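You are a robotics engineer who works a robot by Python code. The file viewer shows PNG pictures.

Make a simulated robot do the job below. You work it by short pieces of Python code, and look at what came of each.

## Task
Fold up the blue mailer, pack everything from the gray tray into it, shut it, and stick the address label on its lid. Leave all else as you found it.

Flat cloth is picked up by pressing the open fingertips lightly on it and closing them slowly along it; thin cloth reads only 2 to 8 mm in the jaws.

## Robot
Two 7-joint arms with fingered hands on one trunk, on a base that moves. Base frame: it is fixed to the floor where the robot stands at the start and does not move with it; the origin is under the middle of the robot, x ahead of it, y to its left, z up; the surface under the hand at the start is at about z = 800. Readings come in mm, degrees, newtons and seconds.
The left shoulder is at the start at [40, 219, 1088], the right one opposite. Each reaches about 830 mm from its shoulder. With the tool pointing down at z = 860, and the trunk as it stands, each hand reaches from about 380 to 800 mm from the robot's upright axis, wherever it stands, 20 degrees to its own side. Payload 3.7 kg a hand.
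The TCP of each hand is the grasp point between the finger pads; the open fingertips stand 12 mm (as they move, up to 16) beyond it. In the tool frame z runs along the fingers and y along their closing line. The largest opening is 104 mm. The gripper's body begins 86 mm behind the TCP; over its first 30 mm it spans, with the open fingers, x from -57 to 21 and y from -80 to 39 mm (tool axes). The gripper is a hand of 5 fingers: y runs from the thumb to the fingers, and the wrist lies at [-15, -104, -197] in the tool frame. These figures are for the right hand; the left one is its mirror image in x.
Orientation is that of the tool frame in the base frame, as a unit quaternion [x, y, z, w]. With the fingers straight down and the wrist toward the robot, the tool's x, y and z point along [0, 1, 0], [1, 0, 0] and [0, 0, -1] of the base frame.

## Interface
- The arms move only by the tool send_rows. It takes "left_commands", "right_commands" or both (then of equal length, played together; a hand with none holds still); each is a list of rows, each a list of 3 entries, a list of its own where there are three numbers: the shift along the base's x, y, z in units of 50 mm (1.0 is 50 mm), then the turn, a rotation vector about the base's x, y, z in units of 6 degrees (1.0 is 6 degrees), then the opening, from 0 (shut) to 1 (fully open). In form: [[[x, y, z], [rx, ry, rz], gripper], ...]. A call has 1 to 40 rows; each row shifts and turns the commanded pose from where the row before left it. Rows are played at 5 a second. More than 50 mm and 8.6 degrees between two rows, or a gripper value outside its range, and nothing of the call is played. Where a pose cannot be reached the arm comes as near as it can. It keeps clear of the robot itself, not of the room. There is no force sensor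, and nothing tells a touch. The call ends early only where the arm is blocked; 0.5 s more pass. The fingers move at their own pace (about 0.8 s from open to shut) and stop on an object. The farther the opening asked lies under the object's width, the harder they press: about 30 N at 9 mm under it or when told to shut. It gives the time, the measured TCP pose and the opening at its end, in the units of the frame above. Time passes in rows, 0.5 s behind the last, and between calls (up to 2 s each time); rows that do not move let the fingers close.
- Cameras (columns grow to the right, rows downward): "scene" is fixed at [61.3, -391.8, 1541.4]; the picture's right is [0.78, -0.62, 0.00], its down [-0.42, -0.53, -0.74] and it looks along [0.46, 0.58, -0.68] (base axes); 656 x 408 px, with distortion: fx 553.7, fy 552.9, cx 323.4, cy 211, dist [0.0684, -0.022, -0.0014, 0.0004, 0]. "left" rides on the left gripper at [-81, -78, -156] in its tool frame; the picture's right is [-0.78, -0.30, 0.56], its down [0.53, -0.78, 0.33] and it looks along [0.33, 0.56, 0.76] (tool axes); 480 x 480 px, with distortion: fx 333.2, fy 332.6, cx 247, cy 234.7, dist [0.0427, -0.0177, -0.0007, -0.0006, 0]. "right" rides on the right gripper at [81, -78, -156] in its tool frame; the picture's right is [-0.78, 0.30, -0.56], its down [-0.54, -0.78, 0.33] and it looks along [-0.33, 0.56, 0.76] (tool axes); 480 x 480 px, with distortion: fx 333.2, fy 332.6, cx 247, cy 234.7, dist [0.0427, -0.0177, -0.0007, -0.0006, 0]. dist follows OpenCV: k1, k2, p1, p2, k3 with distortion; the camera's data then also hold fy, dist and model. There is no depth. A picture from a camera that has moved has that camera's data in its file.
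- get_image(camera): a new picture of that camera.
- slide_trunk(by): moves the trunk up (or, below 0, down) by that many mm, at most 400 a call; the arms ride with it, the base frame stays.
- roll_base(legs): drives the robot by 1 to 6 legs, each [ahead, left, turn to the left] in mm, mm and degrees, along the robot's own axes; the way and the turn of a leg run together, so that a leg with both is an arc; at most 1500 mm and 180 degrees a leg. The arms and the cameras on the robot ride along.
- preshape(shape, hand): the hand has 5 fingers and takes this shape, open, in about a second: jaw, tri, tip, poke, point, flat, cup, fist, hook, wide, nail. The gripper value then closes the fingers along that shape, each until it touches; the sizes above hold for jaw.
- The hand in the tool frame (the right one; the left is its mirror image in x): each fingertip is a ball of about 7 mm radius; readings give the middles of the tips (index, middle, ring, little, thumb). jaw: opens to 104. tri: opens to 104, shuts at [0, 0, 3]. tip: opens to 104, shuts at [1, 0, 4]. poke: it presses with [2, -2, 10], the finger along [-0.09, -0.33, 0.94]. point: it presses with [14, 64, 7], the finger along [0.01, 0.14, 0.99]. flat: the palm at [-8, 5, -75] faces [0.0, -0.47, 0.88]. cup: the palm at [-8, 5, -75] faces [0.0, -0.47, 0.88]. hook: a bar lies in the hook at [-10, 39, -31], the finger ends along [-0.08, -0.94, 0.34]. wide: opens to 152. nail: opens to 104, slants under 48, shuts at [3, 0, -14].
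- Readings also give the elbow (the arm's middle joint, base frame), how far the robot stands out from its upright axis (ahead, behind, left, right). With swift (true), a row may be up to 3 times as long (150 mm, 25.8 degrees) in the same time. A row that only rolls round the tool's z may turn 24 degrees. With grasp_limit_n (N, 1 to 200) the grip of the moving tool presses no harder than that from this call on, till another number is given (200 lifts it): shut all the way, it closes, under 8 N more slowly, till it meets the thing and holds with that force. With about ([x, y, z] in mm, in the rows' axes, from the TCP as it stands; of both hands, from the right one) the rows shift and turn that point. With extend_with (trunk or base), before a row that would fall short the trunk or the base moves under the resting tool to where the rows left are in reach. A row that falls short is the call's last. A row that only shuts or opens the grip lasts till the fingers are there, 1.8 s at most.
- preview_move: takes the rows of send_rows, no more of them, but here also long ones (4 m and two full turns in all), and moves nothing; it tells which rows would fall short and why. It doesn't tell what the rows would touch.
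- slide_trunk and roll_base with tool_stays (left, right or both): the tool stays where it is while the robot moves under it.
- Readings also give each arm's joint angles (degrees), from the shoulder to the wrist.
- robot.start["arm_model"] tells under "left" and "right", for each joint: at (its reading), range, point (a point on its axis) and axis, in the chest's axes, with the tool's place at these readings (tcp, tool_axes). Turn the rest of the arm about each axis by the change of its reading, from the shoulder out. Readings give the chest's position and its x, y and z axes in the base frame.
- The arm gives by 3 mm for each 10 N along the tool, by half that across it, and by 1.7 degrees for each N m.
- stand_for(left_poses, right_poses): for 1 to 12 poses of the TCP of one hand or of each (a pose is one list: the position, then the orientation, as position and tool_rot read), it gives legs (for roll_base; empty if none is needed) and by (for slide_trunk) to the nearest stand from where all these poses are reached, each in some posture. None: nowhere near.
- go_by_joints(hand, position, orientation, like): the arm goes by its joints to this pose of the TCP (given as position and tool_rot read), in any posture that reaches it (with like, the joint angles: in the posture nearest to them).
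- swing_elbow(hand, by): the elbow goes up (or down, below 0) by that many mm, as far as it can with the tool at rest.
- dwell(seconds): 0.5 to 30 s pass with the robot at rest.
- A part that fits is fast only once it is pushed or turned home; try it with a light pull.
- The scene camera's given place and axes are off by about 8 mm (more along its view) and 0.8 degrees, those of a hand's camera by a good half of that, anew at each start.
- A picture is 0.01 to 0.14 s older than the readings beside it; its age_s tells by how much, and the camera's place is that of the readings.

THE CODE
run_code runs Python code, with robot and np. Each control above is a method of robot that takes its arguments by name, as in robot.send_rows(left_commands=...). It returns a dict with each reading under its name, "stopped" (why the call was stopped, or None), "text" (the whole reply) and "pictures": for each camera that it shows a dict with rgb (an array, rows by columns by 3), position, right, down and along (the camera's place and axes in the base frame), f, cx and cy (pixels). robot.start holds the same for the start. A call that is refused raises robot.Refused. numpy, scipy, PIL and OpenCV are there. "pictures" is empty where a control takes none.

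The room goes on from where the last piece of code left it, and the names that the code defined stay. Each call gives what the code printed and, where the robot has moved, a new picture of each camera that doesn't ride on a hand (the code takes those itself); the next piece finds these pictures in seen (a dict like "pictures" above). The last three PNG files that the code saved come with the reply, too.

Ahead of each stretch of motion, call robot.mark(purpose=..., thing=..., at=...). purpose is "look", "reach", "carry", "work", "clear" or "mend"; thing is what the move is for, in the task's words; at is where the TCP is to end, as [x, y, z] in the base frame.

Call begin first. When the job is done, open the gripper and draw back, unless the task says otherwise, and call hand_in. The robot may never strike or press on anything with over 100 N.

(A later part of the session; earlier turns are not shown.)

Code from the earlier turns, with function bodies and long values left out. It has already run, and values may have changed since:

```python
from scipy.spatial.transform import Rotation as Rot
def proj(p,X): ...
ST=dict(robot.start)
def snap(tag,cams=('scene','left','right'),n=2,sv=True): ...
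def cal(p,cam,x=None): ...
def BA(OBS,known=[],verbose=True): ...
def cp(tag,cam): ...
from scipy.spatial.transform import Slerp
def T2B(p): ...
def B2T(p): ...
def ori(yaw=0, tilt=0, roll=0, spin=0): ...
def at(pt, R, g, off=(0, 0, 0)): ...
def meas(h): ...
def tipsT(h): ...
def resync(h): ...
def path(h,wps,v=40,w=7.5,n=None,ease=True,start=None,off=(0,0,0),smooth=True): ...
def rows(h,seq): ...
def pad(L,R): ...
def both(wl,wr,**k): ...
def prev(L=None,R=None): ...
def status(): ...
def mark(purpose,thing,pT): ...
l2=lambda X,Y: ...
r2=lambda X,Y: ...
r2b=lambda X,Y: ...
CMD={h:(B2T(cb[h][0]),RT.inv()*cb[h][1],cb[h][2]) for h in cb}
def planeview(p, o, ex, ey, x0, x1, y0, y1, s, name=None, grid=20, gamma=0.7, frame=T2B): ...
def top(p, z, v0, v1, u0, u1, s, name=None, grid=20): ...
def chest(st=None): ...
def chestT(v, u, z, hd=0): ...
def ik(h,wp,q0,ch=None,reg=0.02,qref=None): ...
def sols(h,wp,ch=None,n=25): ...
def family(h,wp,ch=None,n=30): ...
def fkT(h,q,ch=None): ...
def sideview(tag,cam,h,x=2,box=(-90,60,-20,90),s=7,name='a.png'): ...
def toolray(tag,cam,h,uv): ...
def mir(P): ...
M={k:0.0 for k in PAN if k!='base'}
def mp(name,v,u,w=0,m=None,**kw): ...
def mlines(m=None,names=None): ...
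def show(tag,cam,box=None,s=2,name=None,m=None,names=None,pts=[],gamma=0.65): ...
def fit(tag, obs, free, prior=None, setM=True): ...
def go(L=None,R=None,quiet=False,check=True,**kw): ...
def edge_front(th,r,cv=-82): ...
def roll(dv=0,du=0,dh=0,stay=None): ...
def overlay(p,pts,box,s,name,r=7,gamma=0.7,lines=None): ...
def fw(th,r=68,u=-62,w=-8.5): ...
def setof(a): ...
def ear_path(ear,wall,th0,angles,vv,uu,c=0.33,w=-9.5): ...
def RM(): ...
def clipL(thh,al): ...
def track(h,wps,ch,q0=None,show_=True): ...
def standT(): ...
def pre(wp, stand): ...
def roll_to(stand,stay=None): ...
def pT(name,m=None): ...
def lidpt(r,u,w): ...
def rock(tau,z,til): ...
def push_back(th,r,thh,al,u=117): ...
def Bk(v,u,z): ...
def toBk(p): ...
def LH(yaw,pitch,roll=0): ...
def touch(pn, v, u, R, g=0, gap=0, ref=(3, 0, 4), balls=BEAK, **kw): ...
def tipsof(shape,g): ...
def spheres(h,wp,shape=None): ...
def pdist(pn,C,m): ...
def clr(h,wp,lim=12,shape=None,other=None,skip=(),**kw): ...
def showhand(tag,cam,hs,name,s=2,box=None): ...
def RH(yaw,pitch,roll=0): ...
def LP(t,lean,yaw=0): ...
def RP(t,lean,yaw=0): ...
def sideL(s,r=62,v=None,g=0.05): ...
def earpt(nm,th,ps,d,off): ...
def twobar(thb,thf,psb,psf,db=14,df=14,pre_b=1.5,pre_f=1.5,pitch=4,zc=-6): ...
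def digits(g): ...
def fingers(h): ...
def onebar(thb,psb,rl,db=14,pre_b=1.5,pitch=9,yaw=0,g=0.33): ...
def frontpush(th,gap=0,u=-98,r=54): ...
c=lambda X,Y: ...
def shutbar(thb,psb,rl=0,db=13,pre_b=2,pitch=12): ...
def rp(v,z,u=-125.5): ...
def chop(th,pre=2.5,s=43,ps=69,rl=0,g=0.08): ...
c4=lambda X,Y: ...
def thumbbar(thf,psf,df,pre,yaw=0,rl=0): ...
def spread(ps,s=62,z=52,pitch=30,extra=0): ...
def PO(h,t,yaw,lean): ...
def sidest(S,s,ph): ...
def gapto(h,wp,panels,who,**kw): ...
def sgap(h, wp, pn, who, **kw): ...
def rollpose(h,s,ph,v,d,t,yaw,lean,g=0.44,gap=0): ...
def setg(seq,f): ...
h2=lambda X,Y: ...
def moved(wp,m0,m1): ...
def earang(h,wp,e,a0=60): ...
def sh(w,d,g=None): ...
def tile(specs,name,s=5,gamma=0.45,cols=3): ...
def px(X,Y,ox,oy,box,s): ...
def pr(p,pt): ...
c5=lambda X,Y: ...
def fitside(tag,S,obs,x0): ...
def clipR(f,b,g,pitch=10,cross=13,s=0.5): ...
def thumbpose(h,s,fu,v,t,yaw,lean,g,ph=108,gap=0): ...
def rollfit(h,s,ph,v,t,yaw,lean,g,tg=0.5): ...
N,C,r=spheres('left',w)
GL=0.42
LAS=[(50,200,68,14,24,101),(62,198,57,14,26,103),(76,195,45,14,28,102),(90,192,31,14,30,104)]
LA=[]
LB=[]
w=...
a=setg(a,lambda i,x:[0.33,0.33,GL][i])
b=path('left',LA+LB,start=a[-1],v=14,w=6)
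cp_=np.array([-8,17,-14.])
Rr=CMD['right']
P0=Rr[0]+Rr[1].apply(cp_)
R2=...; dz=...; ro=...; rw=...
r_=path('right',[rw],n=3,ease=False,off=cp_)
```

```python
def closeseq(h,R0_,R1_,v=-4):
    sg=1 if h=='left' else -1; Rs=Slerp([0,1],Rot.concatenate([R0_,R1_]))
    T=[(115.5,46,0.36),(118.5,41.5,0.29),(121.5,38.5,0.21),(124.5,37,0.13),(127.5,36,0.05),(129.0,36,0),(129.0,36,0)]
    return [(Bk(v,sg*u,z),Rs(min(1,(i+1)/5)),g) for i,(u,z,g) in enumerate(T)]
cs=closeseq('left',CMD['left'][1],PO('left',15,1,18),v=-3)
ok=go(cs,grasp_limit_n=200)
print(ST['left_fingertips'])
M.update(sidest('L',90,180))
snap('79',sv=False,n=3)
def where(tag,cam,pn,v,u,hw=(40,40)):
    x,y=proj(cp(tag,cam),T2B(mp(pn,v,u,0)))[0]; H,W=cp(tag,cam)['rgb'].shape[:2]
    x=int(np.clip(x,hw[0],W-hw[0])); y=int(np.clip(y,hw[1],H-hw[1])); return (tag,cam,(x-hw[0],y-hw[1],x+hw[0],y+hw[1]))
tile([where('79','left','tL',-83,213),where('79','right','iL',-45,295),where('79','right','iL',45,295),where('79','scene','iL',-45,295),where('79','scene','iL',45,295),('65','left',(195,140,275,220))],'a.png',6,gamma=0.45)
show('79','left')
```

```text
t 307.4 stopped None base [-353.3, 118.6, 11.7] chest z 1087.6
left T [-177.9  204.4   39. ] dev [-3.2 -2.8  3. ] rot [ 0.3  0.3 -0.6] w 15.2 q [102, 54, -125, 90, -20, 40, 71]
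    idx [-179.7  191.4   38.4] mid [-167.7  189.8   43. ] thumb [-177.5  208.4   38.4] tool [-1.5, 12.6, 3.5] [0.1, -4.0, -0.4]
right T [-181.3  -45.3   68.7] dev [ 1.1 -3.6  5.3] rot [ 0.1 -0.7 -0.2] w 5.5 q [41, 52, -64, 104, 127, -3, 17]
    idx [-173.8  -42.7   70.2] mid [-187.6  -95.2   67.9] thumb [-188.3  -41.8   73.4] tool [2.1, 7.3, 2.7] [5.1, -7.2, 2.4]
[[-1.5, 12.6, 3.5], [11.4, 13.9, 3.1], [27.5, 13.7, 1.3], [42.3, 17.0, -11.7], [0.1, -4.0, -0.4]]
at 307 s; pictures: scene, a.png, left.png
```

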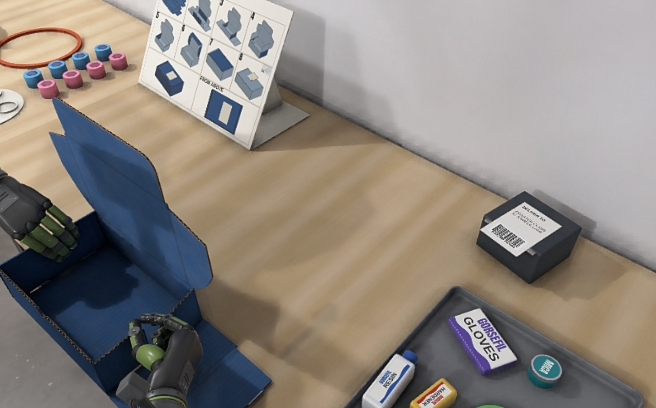

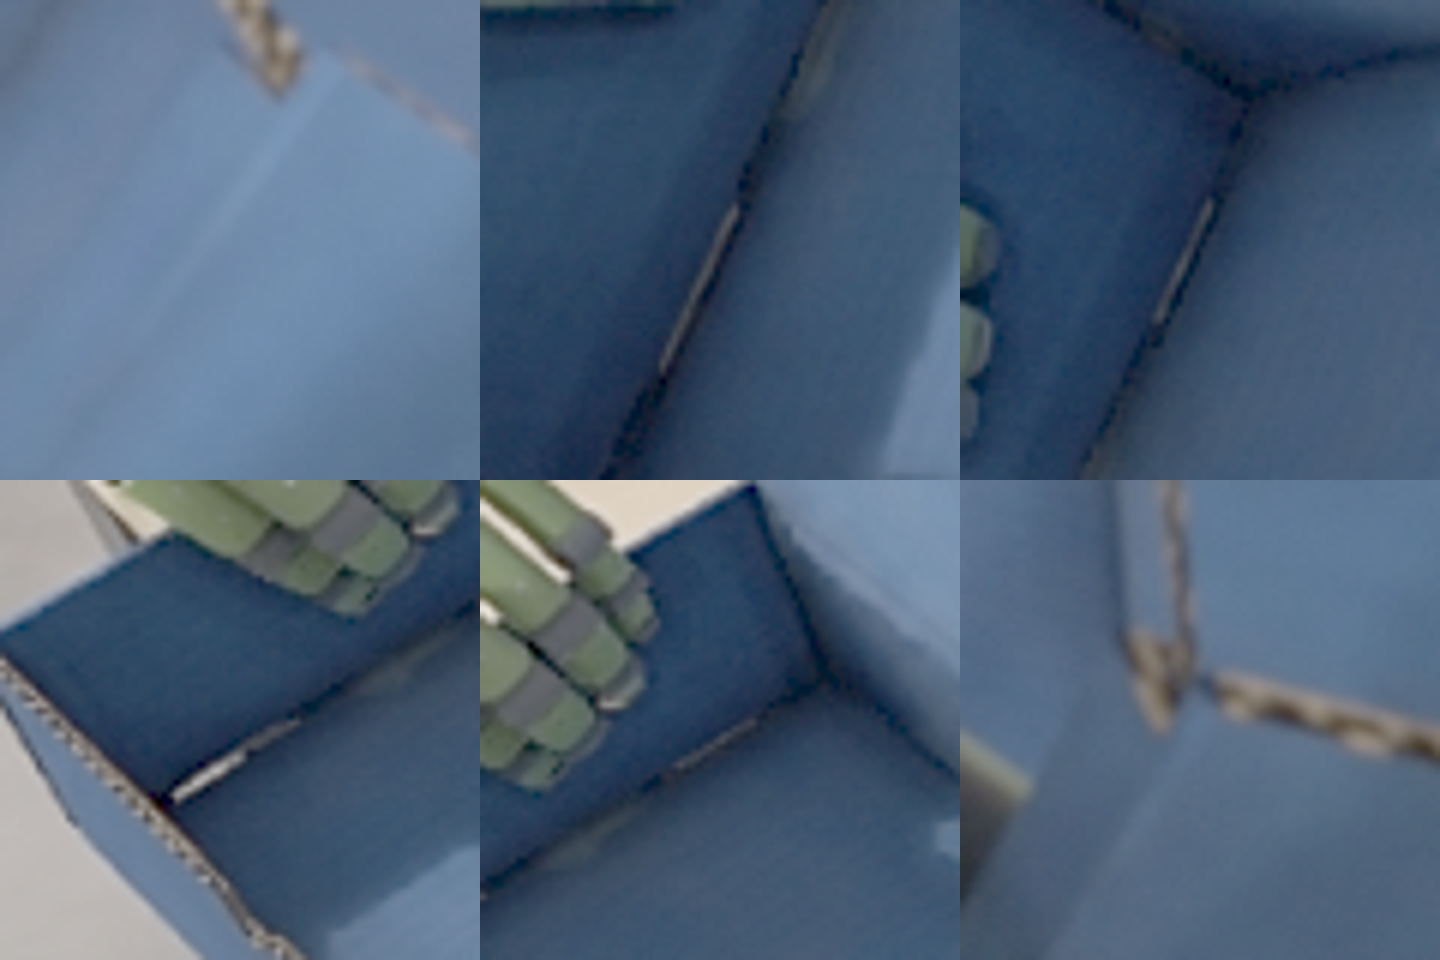

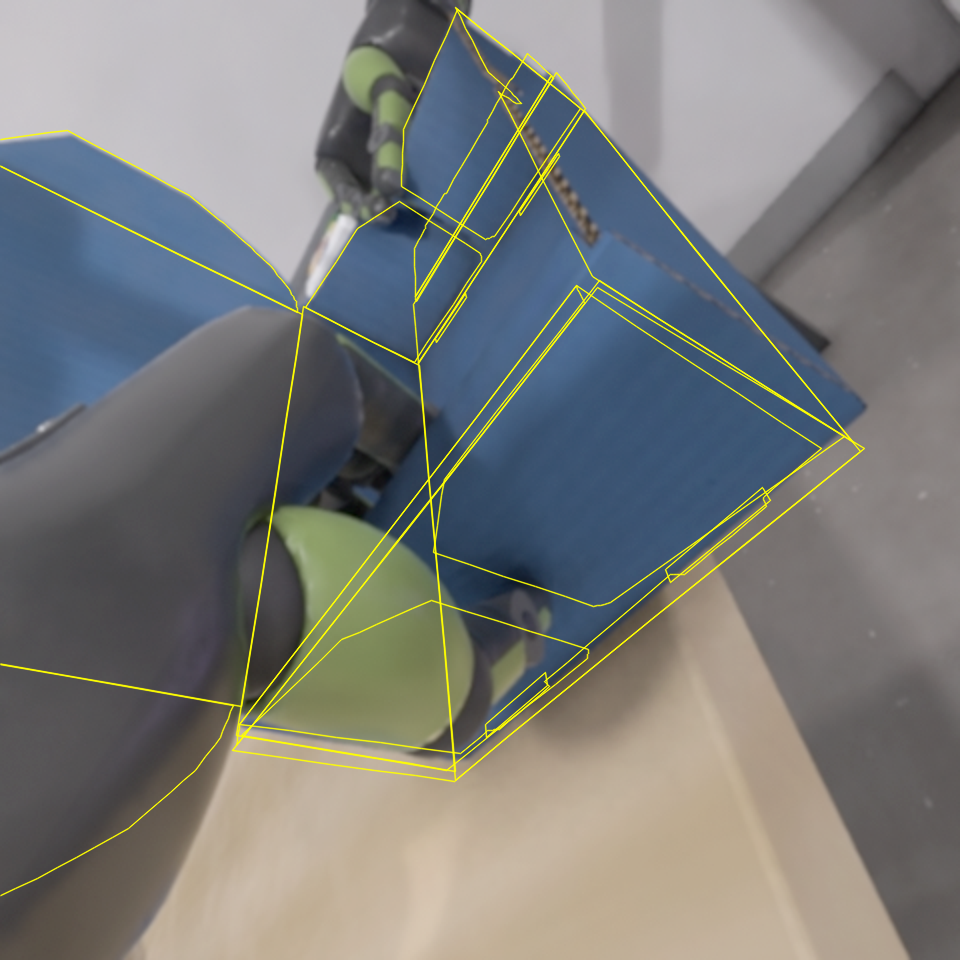

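```python
M.update(du=71.5,dv=-178)
pc_=np.array([0,4,2.]); pm,Rm_=meas('left')[:2]
P0=CMD['left'][0]+CMD['left'][1].apply(pc_)+np.array([-2,-3,0]); print(np.round(toBk(P0),1))
w1=at(P0+[0,0,-11],PO('left',4,0,18),0,pc_)
print(clr('left',(w1[0]+[0,0,7],w1[1],0.07),lim=8))
s=path('left',[w1],n=6,ease=False,off=pc_)
ok=go(s+[w1])
print(ST['left_fingertips'])
snap('80',sv=False,n=3)
def tabs(tag,S='L',name='a.png'):
    h,o,sg=('left','right',1) if S=='L' else ('right','left',-1)
    sp=[where(tag,h,'t'+S,-83,sg*213),where(tag,o,'i'+S,-45,sg*295),where(tag,o,'i'+S,45,sg*295)]
    if S=='L': sp+=[where(tag,'scene','iL',-45,295),where(tag,'scene','iL',45,295),where(tag,'scene','tL',70,213)]
    tile(sp,name,6,gamma=0.45)
tabs('80'); show('80','left')
```

```text
[ -3.3 128.3  35.1]
eFL:idx6 -7, eBL:mid6 -0, sL:idx6 3, tL:lit4 3, iL:idx6 -4
t 309.0 stopped None base [-353.3, 118.8, 11.7] chest z 1088.1
left T [-177.7  203.9   38.5] dev [-0.8 -0.2 12.7] rot [-0.3 -0.6 -0.2] w 13.4 q [109, 50, -130, 96, -34, 33, 88]
    idx [-181.7  191.    35.8] mid [-167.   190.8   40.3] thumb [-178.   208.3   37.7] tool [-4.1, 12.9, 2.4] [-0.7, -4.5, 0.3]
right T [-182.1  -45.3   68.9] dev [ 0.3 -3.5  5.5] rot [ 0.1 -0.7 -0.2] w 5.8 q [40, 52, -63, 104, 127, -4, 16]
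    idx [-174.5  -41.2   69.6] mid [-188.4  -95.1   68.1] thumb [-188.9  -42.3   72.4] tool [1.5, 7.4, 4.2] [3.8, -7.0, 2.0]
[[-4.1, 12.9, 2.4], [11.2, 12.5, 2.8], [28.6, 13.3, 0.1], [43.2, 14.0, -11.8], [-0.7, -4.5, 0.3]]
at 309 s; pictures: scene, a.png, left.png
```

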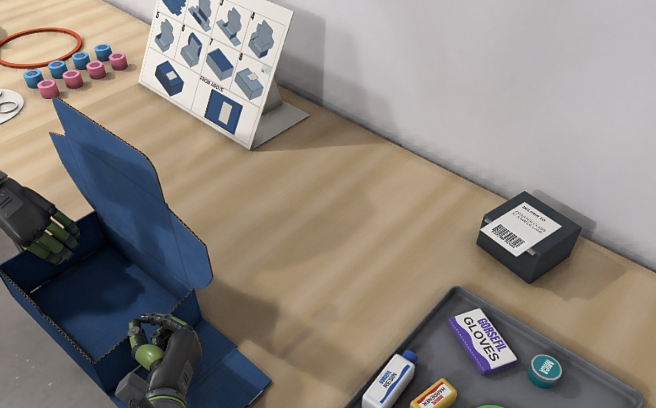

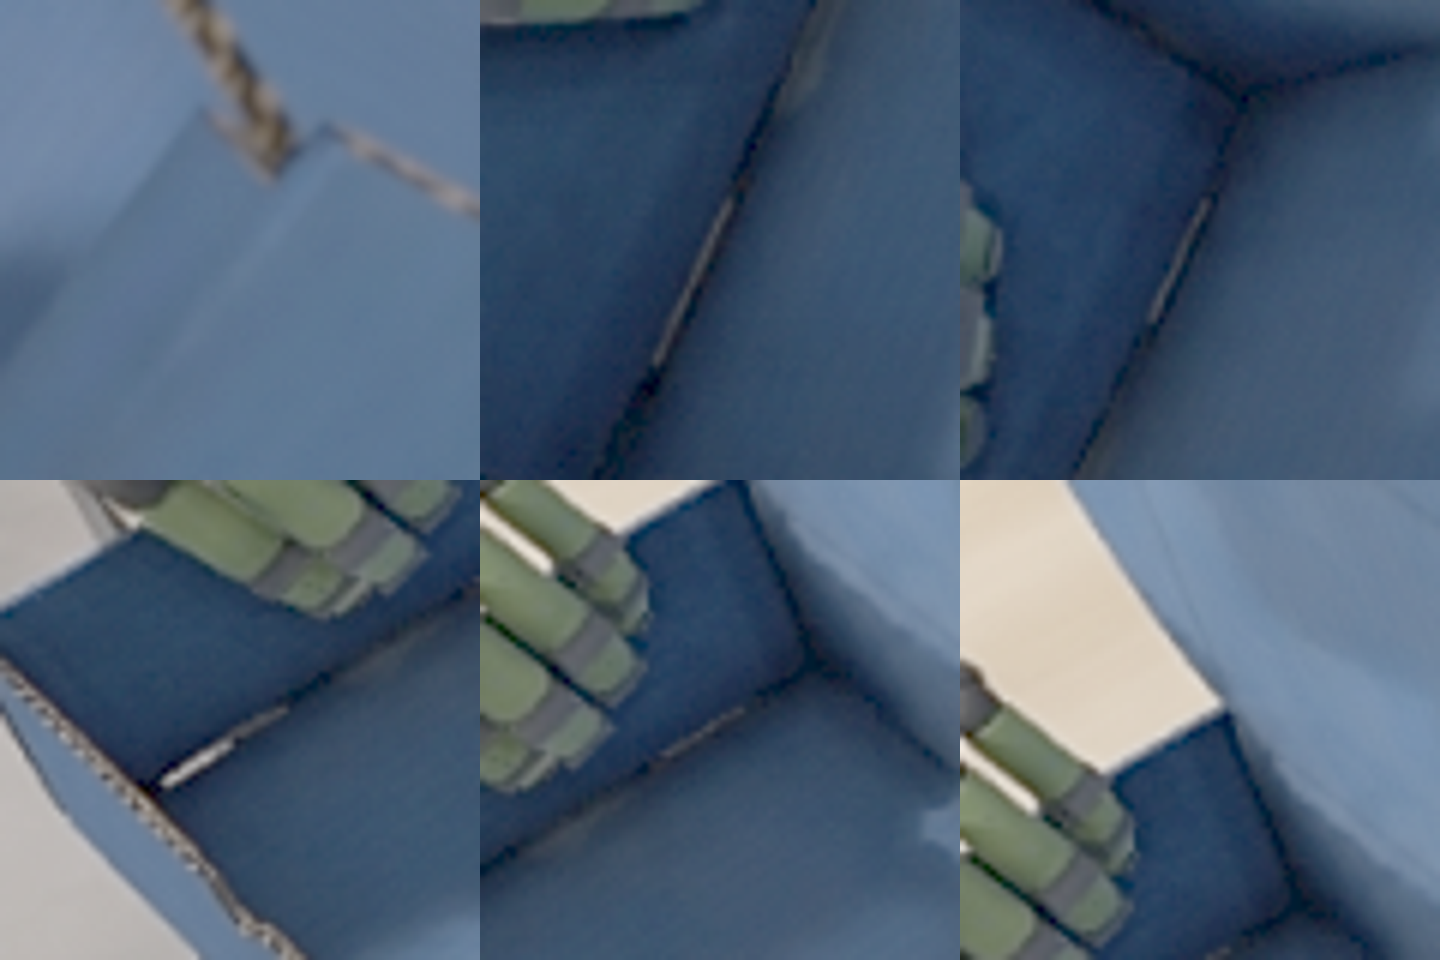

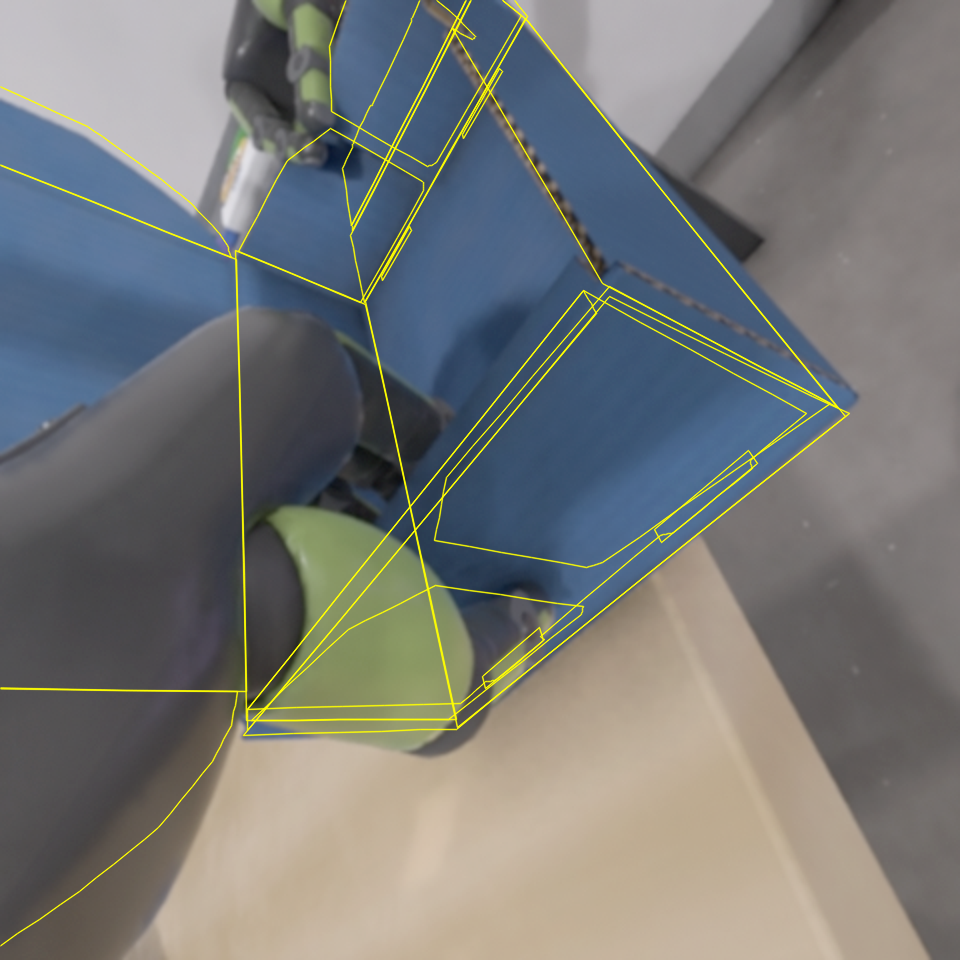

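```python
sp=where('80','left','tL',-83,213); box=sp[2]
A=px(332,128,0,0,box,6); Bq=px(272,180,0,0,box,6); Cq=px(205,112,0,0,box,6)
Mk=dict(M)
fit('80',[('left','sL',-86.5,133,h2(857,397)),('left','sL',-86.5,210,A),('left','sL',86.5,210,h2(243,738)),('left','back',163.5,-129.5,h2(237,262))],['dv','du','yaw','sL'])
p=cp('80','left')
for t in (60,70,80,90,100):
    m=dict(M,tL=t,iL=180-t)
    a=pr(p,mp('sL',-86.5,210,0,m)); b=pr(p,mp('tL',-83,210,0,m)); c_=pr(p,mp('tL',-83,216.5,0,m))
    print(t,np.round(b-a,1),np.round(c_-b,1))
print('obs',np.round(Bq-A,1),np.round(Cq-Bq,1))
m80=dict(M); M.update(Mk)
overlay(cp('80','left'),[],(270,110,340,180),12,'a.png',gamma=0.6)
m75=dict(M,dv=-176.5,du=78.2,yaw=-2.2,back=67,front=75.6)
show('75','right',(255,400,335,480),10,'b.png',m=m75,gamma=0.5); overlay(cp('75','right'),[],(255,400,335,480),10,'c.png',gamma=0.5)
```

```text
{'dv': -177.4, 'du': 73.4, 'yaw': -0.2, 'sL': 91.5} res [1.  1.2 2.6 2.1]
60 [-6.8  8.7] [-12.8 -12.7]
70 [-6.8  8.7] [-11.  -12.2]
80 [-6.8  8.7] [ -8.9 -11.4]
90 [-6.8  8.7] [ -6.6 -10.3]
100 [-6.8  8.7] [-4.2 -8.9]
obs [-10.    8.7] [-11.2 -11.3]
at 309 s; pictures: a.png, b.png, c.png
```

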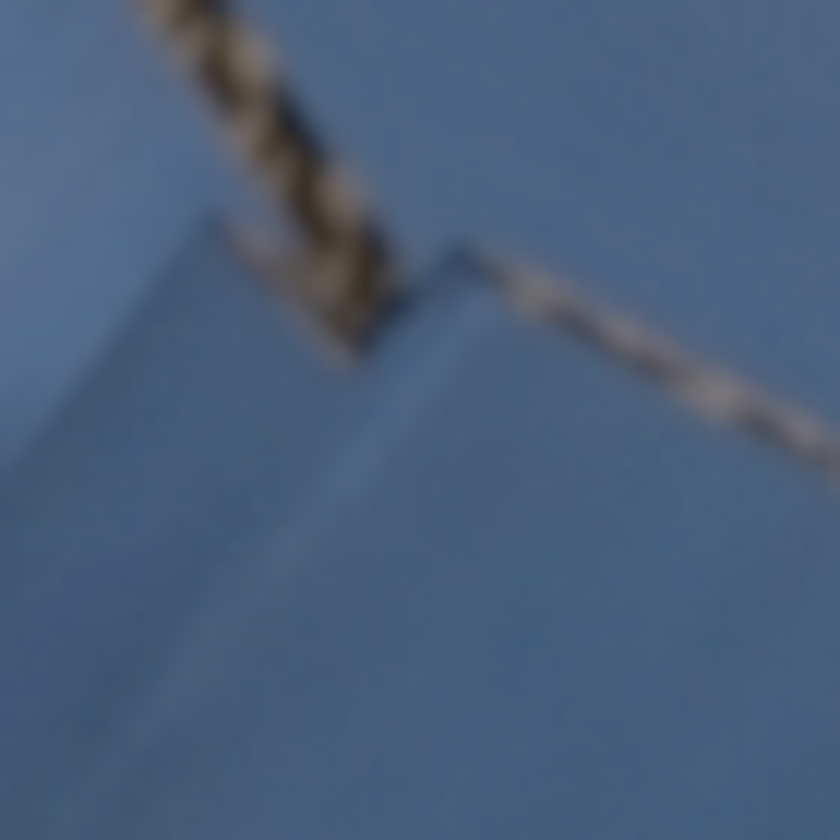

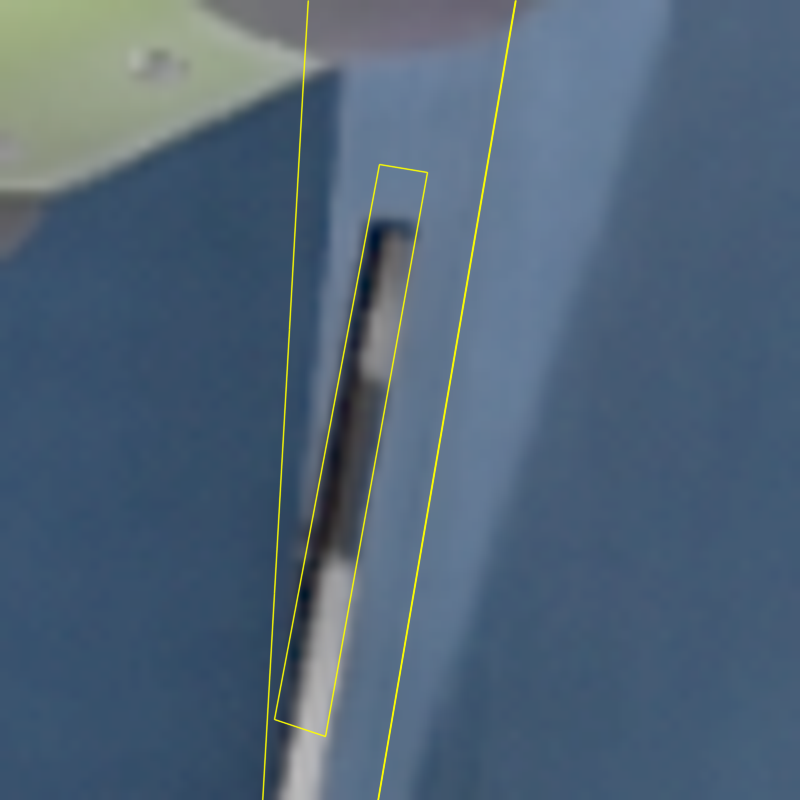

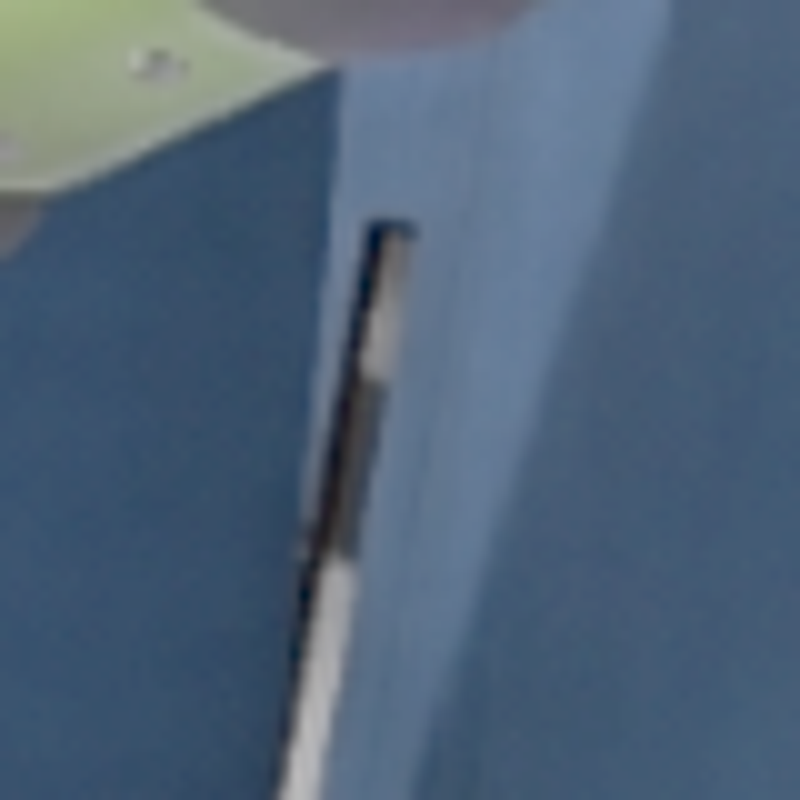

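```python
M.update(dv=-177.6,du=72.8,yaw=-0.6)
for tag,lim in(('81',16),('82',7)):
    go([CMD['left']]*2,grasp_limit_n=lim); print(ST['left_fingertips']); snap(tag,sv=False,n=3)
rowsp=lambda t:[where(t,'left','tL',-83,213),where(t,'right','iL',45,295),where(t,'scene','iL',-45,295)]
tile(rowsp('80')+rowsp('81')+rowsp('82'),'a.png',5,gamma=0.45)
```

```text
t 309.9 stopped None base [-353.3, 118.7, 11.7] chest z 1088.1
left T [-176.8  203.4   37.2] dev [ 0.1 -0.7 11.4] rot [-0.1 -0.5 -0.1] w 14.7 q [109, 50, -131, 96, -34, 33, 88]
    idx [-181.5  190.6   33.7] mid [-166.1  190.3   38.9] thumb [-176.5  209.6   36.9] tool [-5.1, 12.8, 2.9] [0.0, -6.3, -0.1]
right T [-182.   -45.4   68.8] dev [ 0.4 -3.6  5.4] rot [ 0.1 -0.7 -0.2] w 5.7 q [40, 52, -64, 104, 127, -4, 16]
    idx [-174.4  -41.3   69.5] mid [-188.3  -95.2   68. ] thumb [-188.8  -42.4   72.3] tool [1.5, 7.4, 4.2] [3.8, -7.0, 2.0]
[[-5.1, 12.8, 2.9], [11.2, 12.5, 2.8], [28.6, 13.3, 0.1], [42.7, 13.3, -11.8], [0.0, -6.3, -0.1]]
t 310.8 stopped None base [-353.3, 118.7, 11.7] chest z 1089.0
left T [-177.3  203.2   30.9] dev [-0.4 -0.9  5.1] rot [ 0.1 -0.  -0. ] w 15.1 q [108, 50, -131, 95, -34, 33, 88]
    idx [-182.   190.4   27.4] mid [-167.   189.4   32.1] thumb [-176.4  209.7   29.6] tool [-5.1, 12.8, 2.9] [0.2, -6.7, 1.0]
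right T [-181.6  -45.5   68.8] dev [ 0.8 -3.7  5.4] rot [ 0.1 -0.7 -0.2] w 5.7 q [41, 52, -64, 104, 127, -3, 16]
    idx [-174.4  -42.5   70.1] mid [-187.9  -95.3   68. ] thumb [-188.4  -42.5   72.3] tool [1.9, 7.1, 3.0] [3.8, -7.0, 2.0]
[[-5.1, 12.8, 2.9], [10.6, 13.2, 3.1], [28.6, 13.3, 0.1], [42.7, 13.3, -11.8], [0.2, -6.7, 1.0]]
at 311 s; pictures: scene, a.png
```

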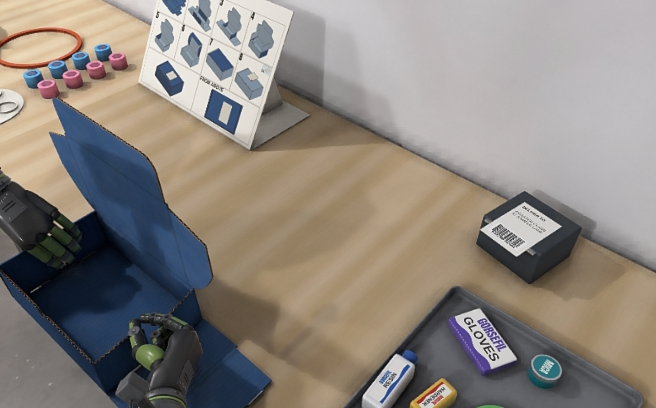

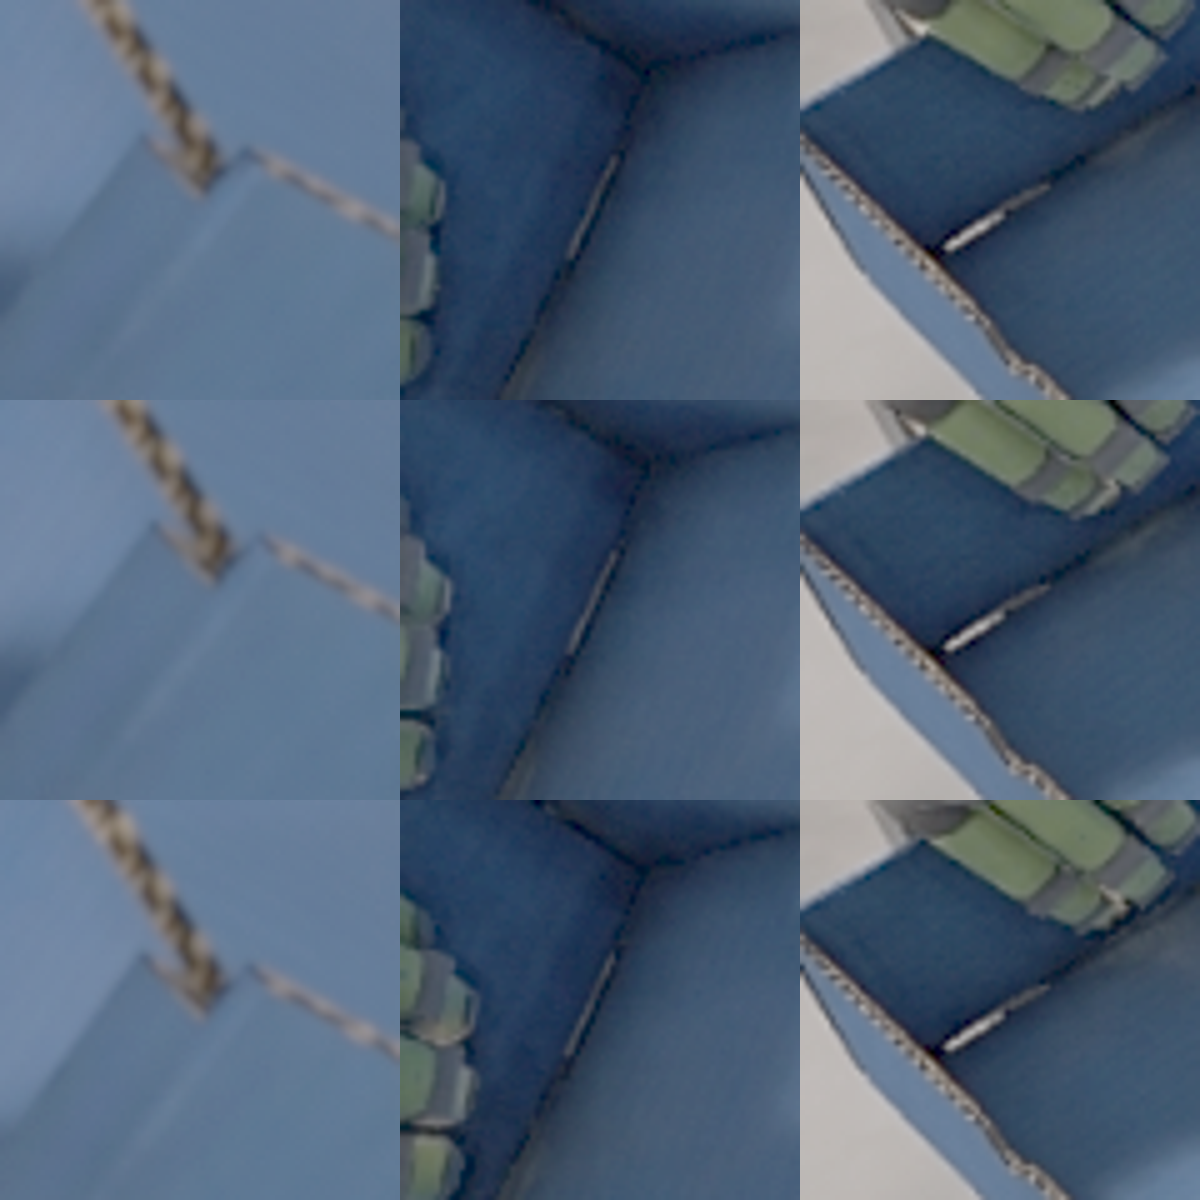

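```python
w=CMD['left']
go([sh(w,(0,0,1),0.12),sh(w,(0,-1,2),0.18),sh(w,(0,-2,2),0.24)]); print(ST['left_fingertips']); snap('83',sv=False,n=3)
tile(rowsp('82')+rowsp('83'),'a.png',6,gamma=0.45)
show('83','scene',(0,180,200,380),5,'scene.png',gamma=0.5); show('83','left')
```

```text
t 312.6 stopped None base [-353.3, 118.7, 11.7] chest z 1088.8
left T [-176.1  202.3   29.6] dev [0.8 0.3 1.8] rot [0.2 0.1 0.2] w 24.3 q [108, 50, -131, 95, -34, 32, 88]
    idx [-182.5  183.5   26. ] mid [-166.   182.1   31.1] thumb [-175.2  214.    27.3] tool [-6.5, 18.9, 2.9] [-0.2, -11.9, 1.6]
right T [-181.2  -44.9   67.8] dev [ 1.2 -3.2  4.4] rot [ 0.1 -0.7 -0.2] w 5.7 q [41, 52, -64, 104, 127, -3, 16]
    idx [-173.9  -42.    69.1] mid [-187.5  -94.8   67. ] thumb [-188.   -42.    71.3] tool [1.9, 7.1, 3.0] [3.8, -7.0, 2.0]
[[-6.5, 18.9, 2.9], [10.8, 19.7, 3.2], [28.1, 18.4, 0.6], [43.4, 17.8, -12.3], [-0.2, -11.9, 1.6]]
at 313 s; pictures: scene, a.png, scene.png, left.png
```

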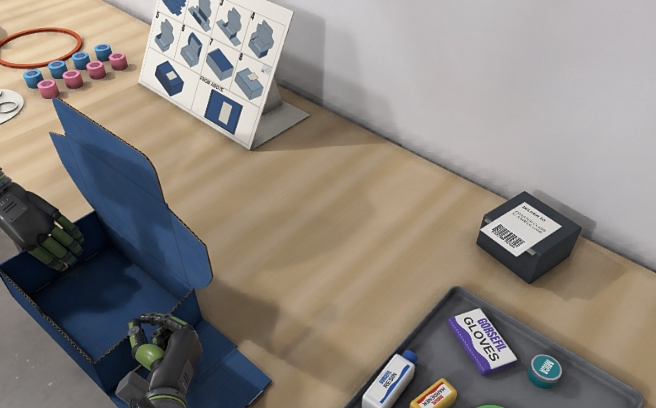

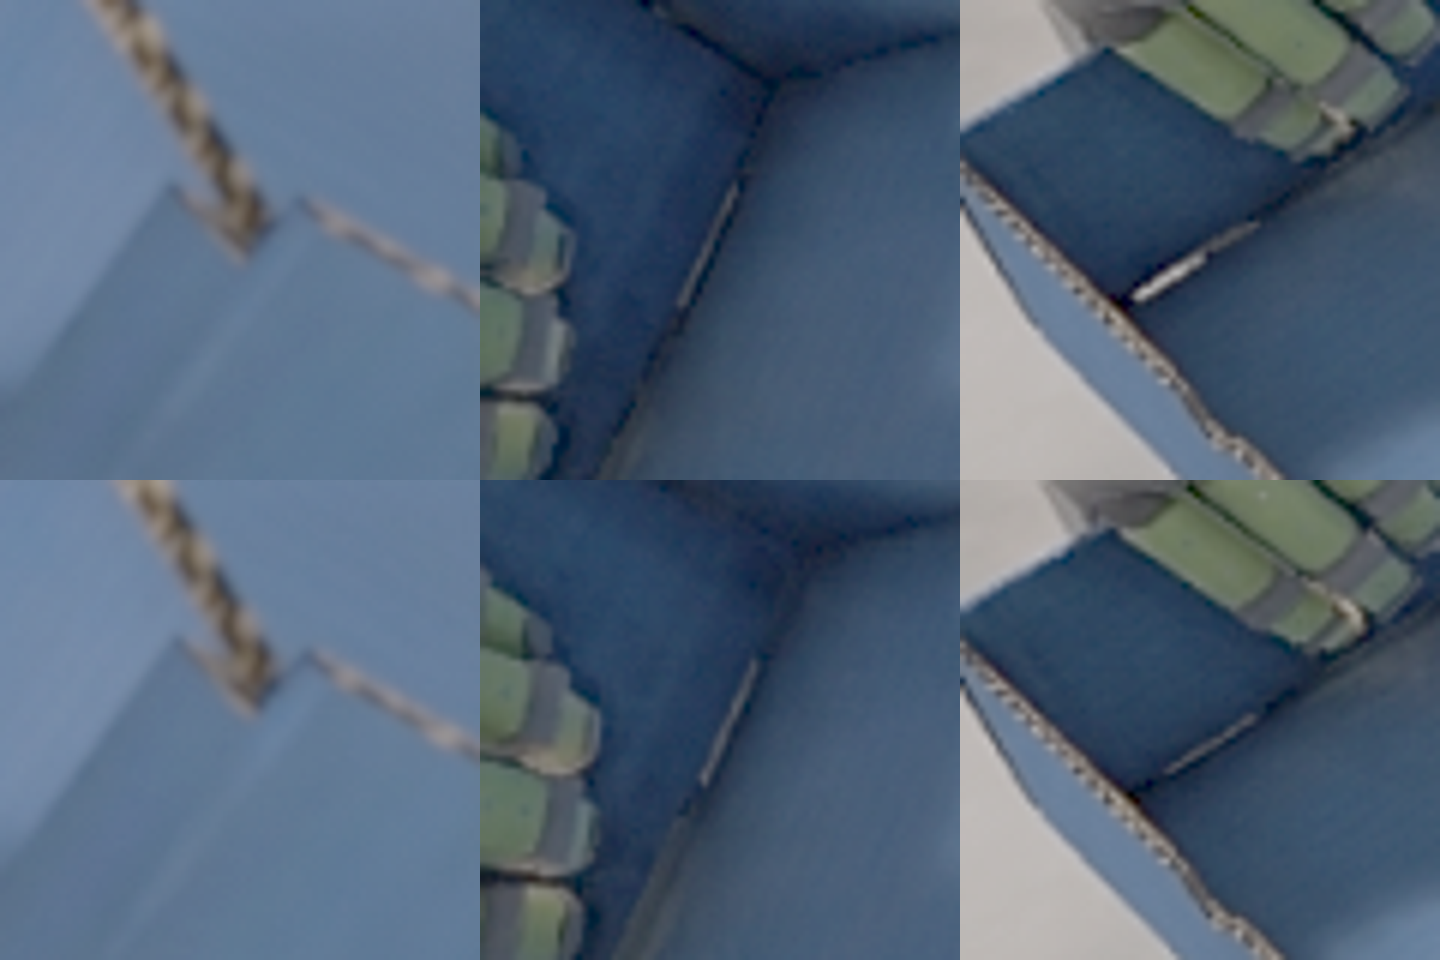

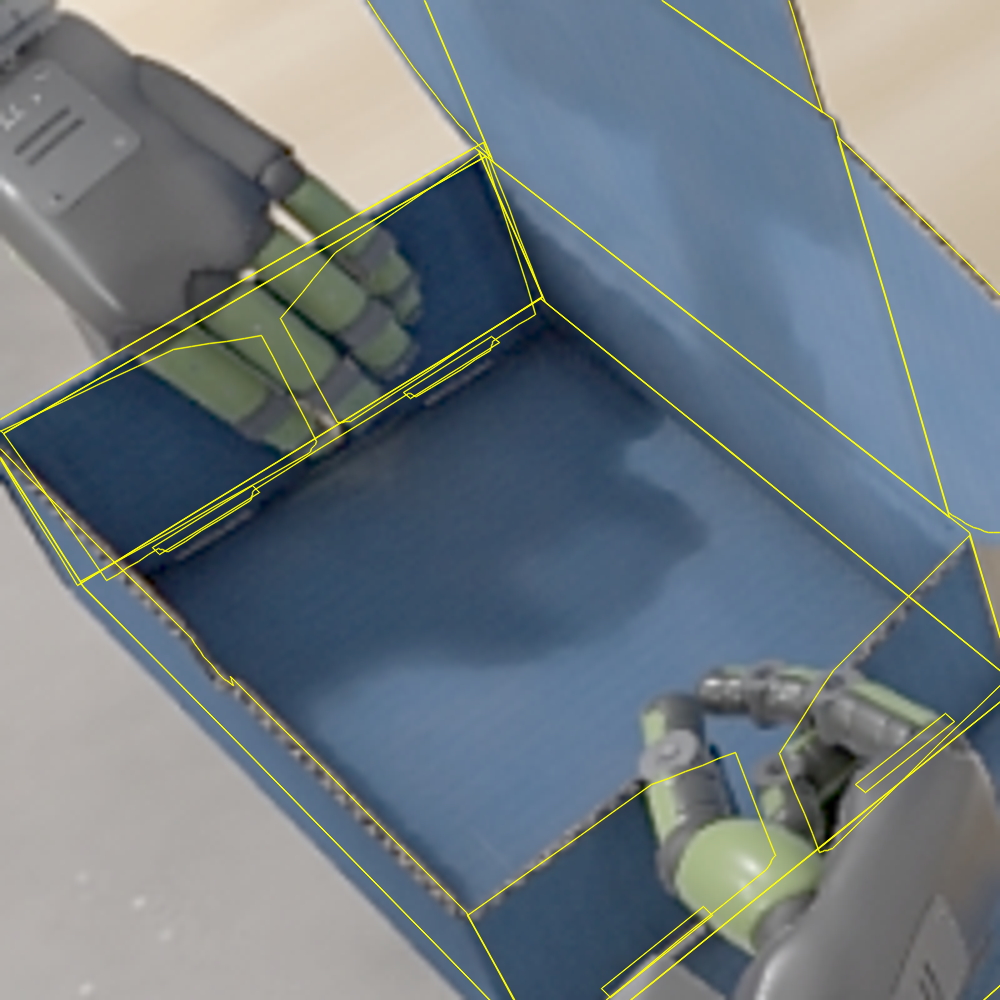

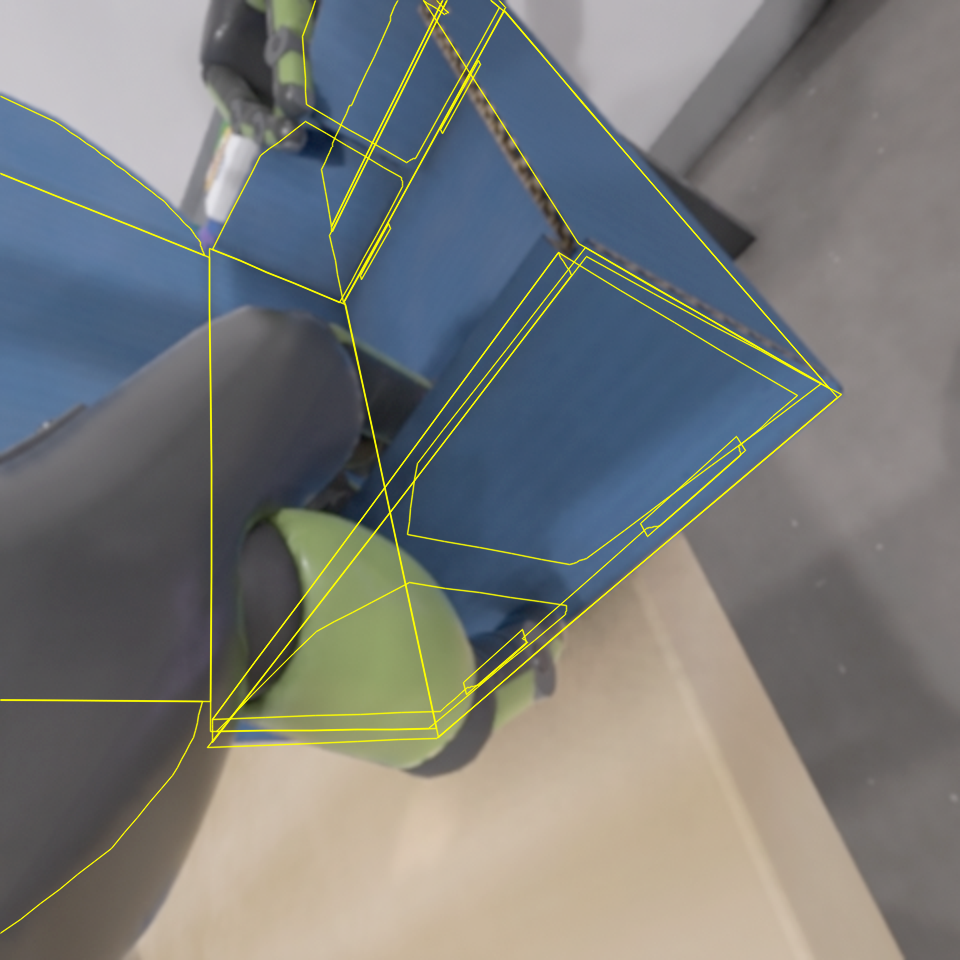

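```python
bR=where('82','right','iL',45,295,(30,30))[2]; bF=where('82','right','iL',-45,295,(30,30))[2]; bS=where('82','scene','iL',-45,295,(20,20))[2]
tile([(t,'right',bR) for t in('80','82','83')]+[(t,'right',bF) for t in('80','82','83')],'a.png',8,gamma=0.4)
bS2=where('82','scene','iL',45,295,(20,20))[2]
tile([(t,'scene',bS) for t in('77','82','83')]+[(t,'scene',bS2) for t in('77','82','83')],'b.png',12,gamma=0.4)
for cam in('right','scene'):
    p=cp('82',cam); o=mp('base',45,126,1)
    print(cam,'d/du',np.round(pr(p,o+[0,1,0])-pr(p,o),2),'d/dz',np.round(pr(p,o+[0,0,1])-pr(p,o),2),'d/dv',np.round(pr(p,o+[1,0,0])-pr(p,o),2), np.round(B2T(p['position'])))
```

```text
right d/du [-0.43  0.1 ] d/dz [-0.65 -0.37] d/dv [ 0.33 -0.75] [-268. -177.  180.]
scene d/du [-0.33 -0.27] d/dz [-0.16 -0.38] d/dv [ 0.5  -0.32] [-381. -552.  740.]
at 313 s; pictures: a.png, b.png
```

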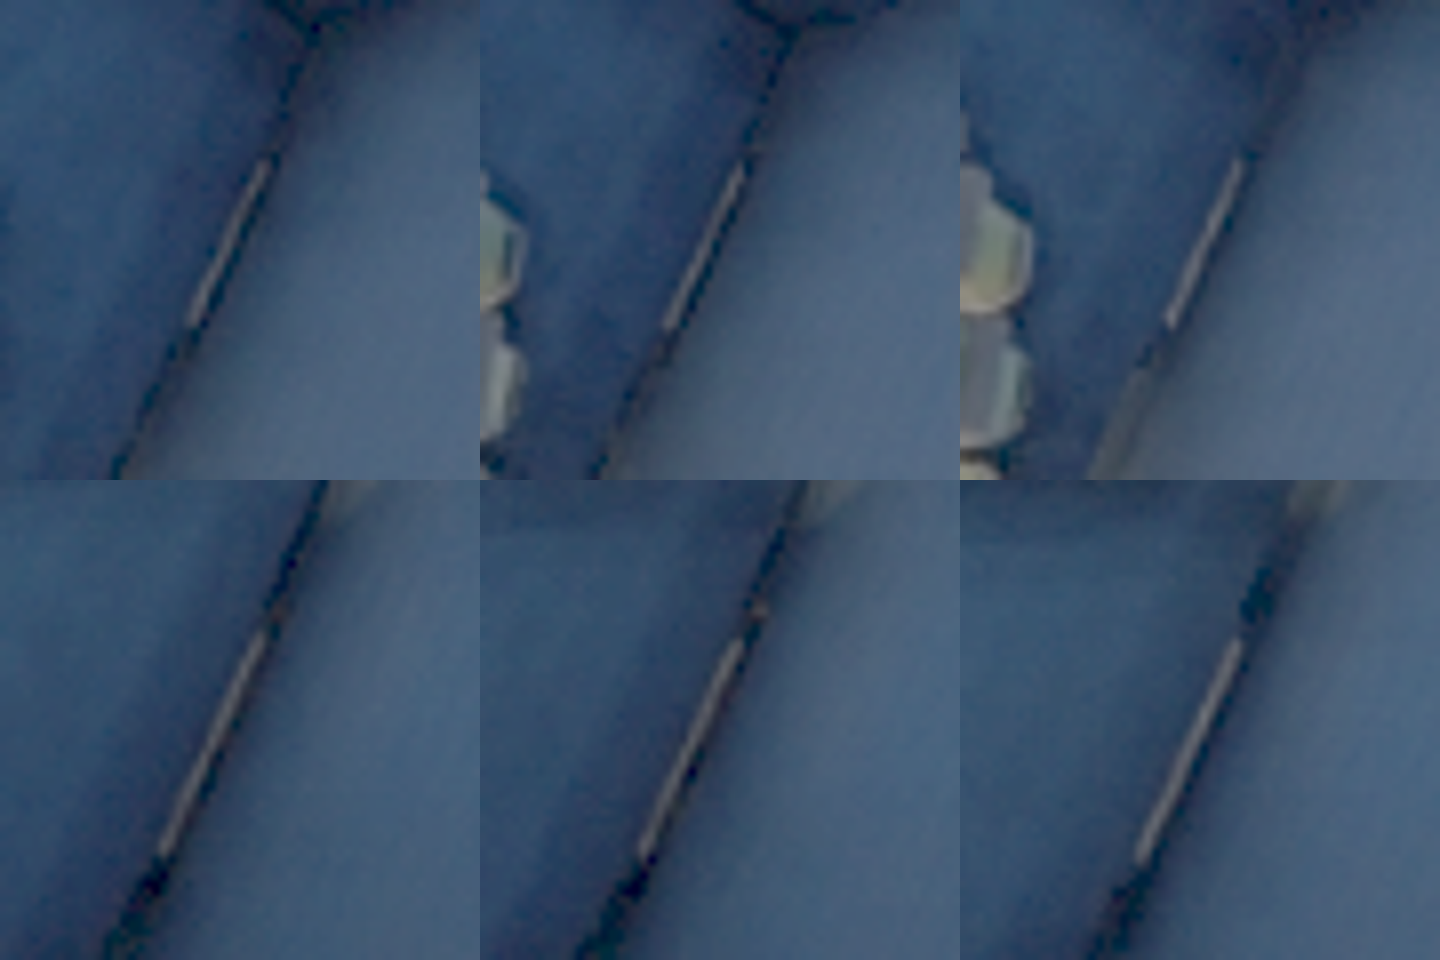

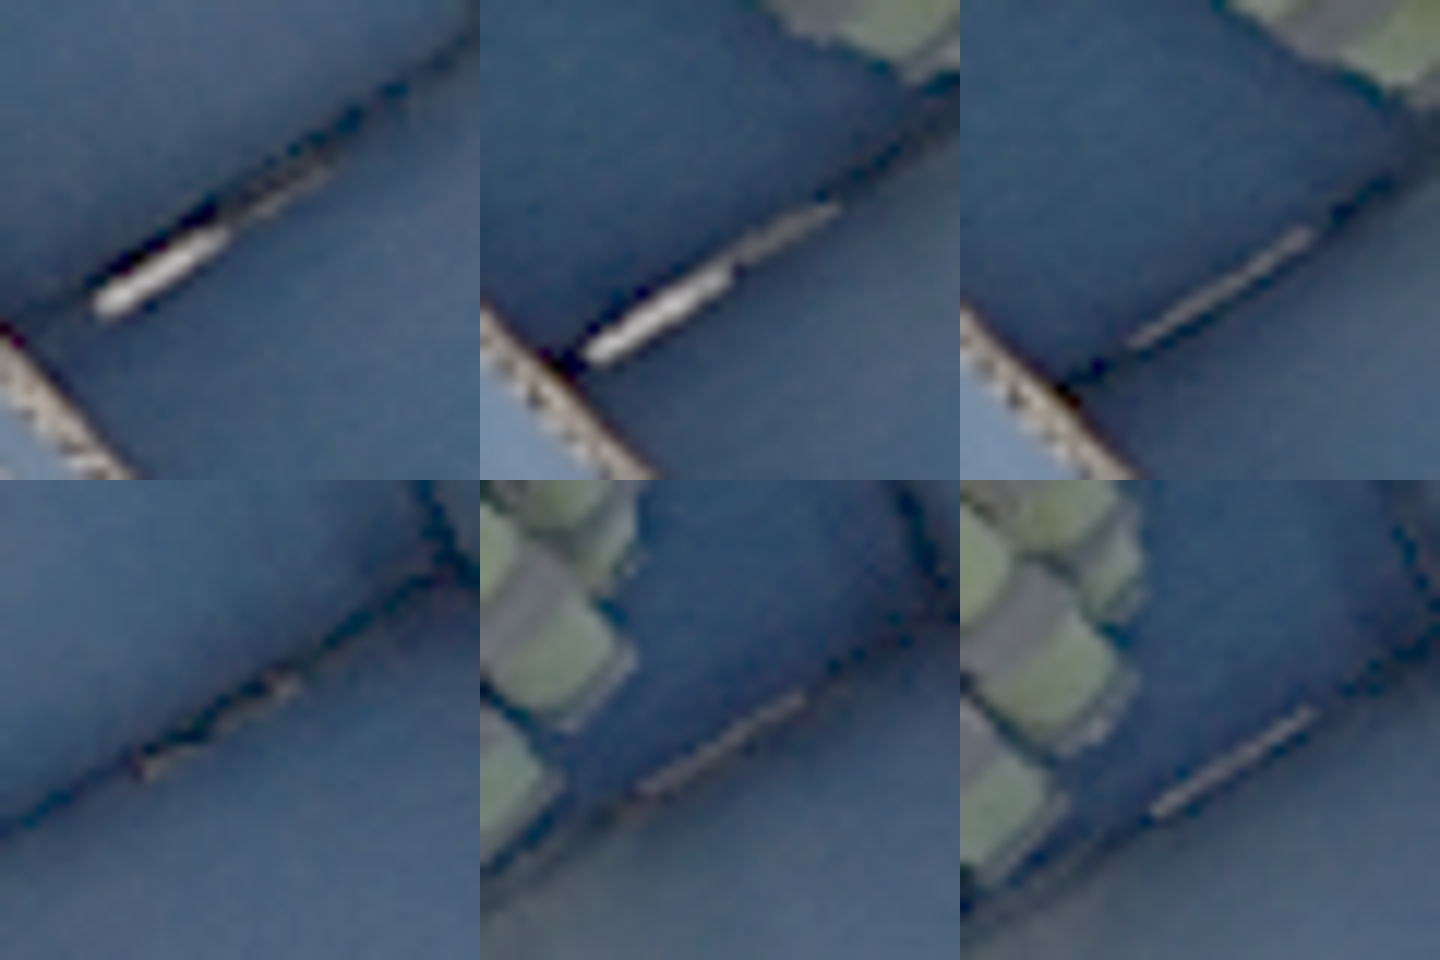

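```python
w=CMD['left']
go([sh(w,(0,-1.5,1),0.31),sh(w,(0,-3,2),0.38)]); print(ST['left_fingertips']); snap('84',sv=False,n=3)
tile([(t,'right',bR) for t in('82','83','84')]+[(t,'right',bF) for t in('82','83','84')],'a.png',8,gamma=0.4)
tile([(t,'scene',bS) for t in('82','83','84')]+[(t,'scene',bS2) for t in('82','83','84')],'b.png',12,gamma=0.4)
show('84','left')
```

```text
t 313.5 stopped None base [-353.3, 118.7, 11.7] chest z 1088.8
left T [-175.4  200.5   30.2] dev [1.5 1.5 0.4] rot [0.2 0.1 0.2] w 41.0 q [109, 49, -131, 95, -34, 32, 88]
    idx [-181.3  170.    26.5] mid [-164.8  173.2   31.2] thumb [-173.   227.1   26.1] tool [-5.8, 30.5, 4.1] [0.1, -26.9, 2.6]
right T [-181.2  -44.9   67.8] dev [ 1.2 -3.2  4.4] rot [ 0.2 -0.5 -0.1] w 5.7 q [41, 52, -64, 104, 127, -3, 16]
    idx [-173.9  -42.    69. ] mid [-187.4  -94.8   67. ] thumb [-188.   -42.    71.3] tool [1.9, 7.1, 3.0] [3.8, -7.0, 2.0]
[[-5.8, 30.5, 4.1], [11.3, 26.7, 4.4], [28.0, 26.9, 1.6], [43.2, 29.5, -11.9], [0.1, -26.9, 2.6]]
at 313 s; pictures: scene, a.png, b.png, left.png
```

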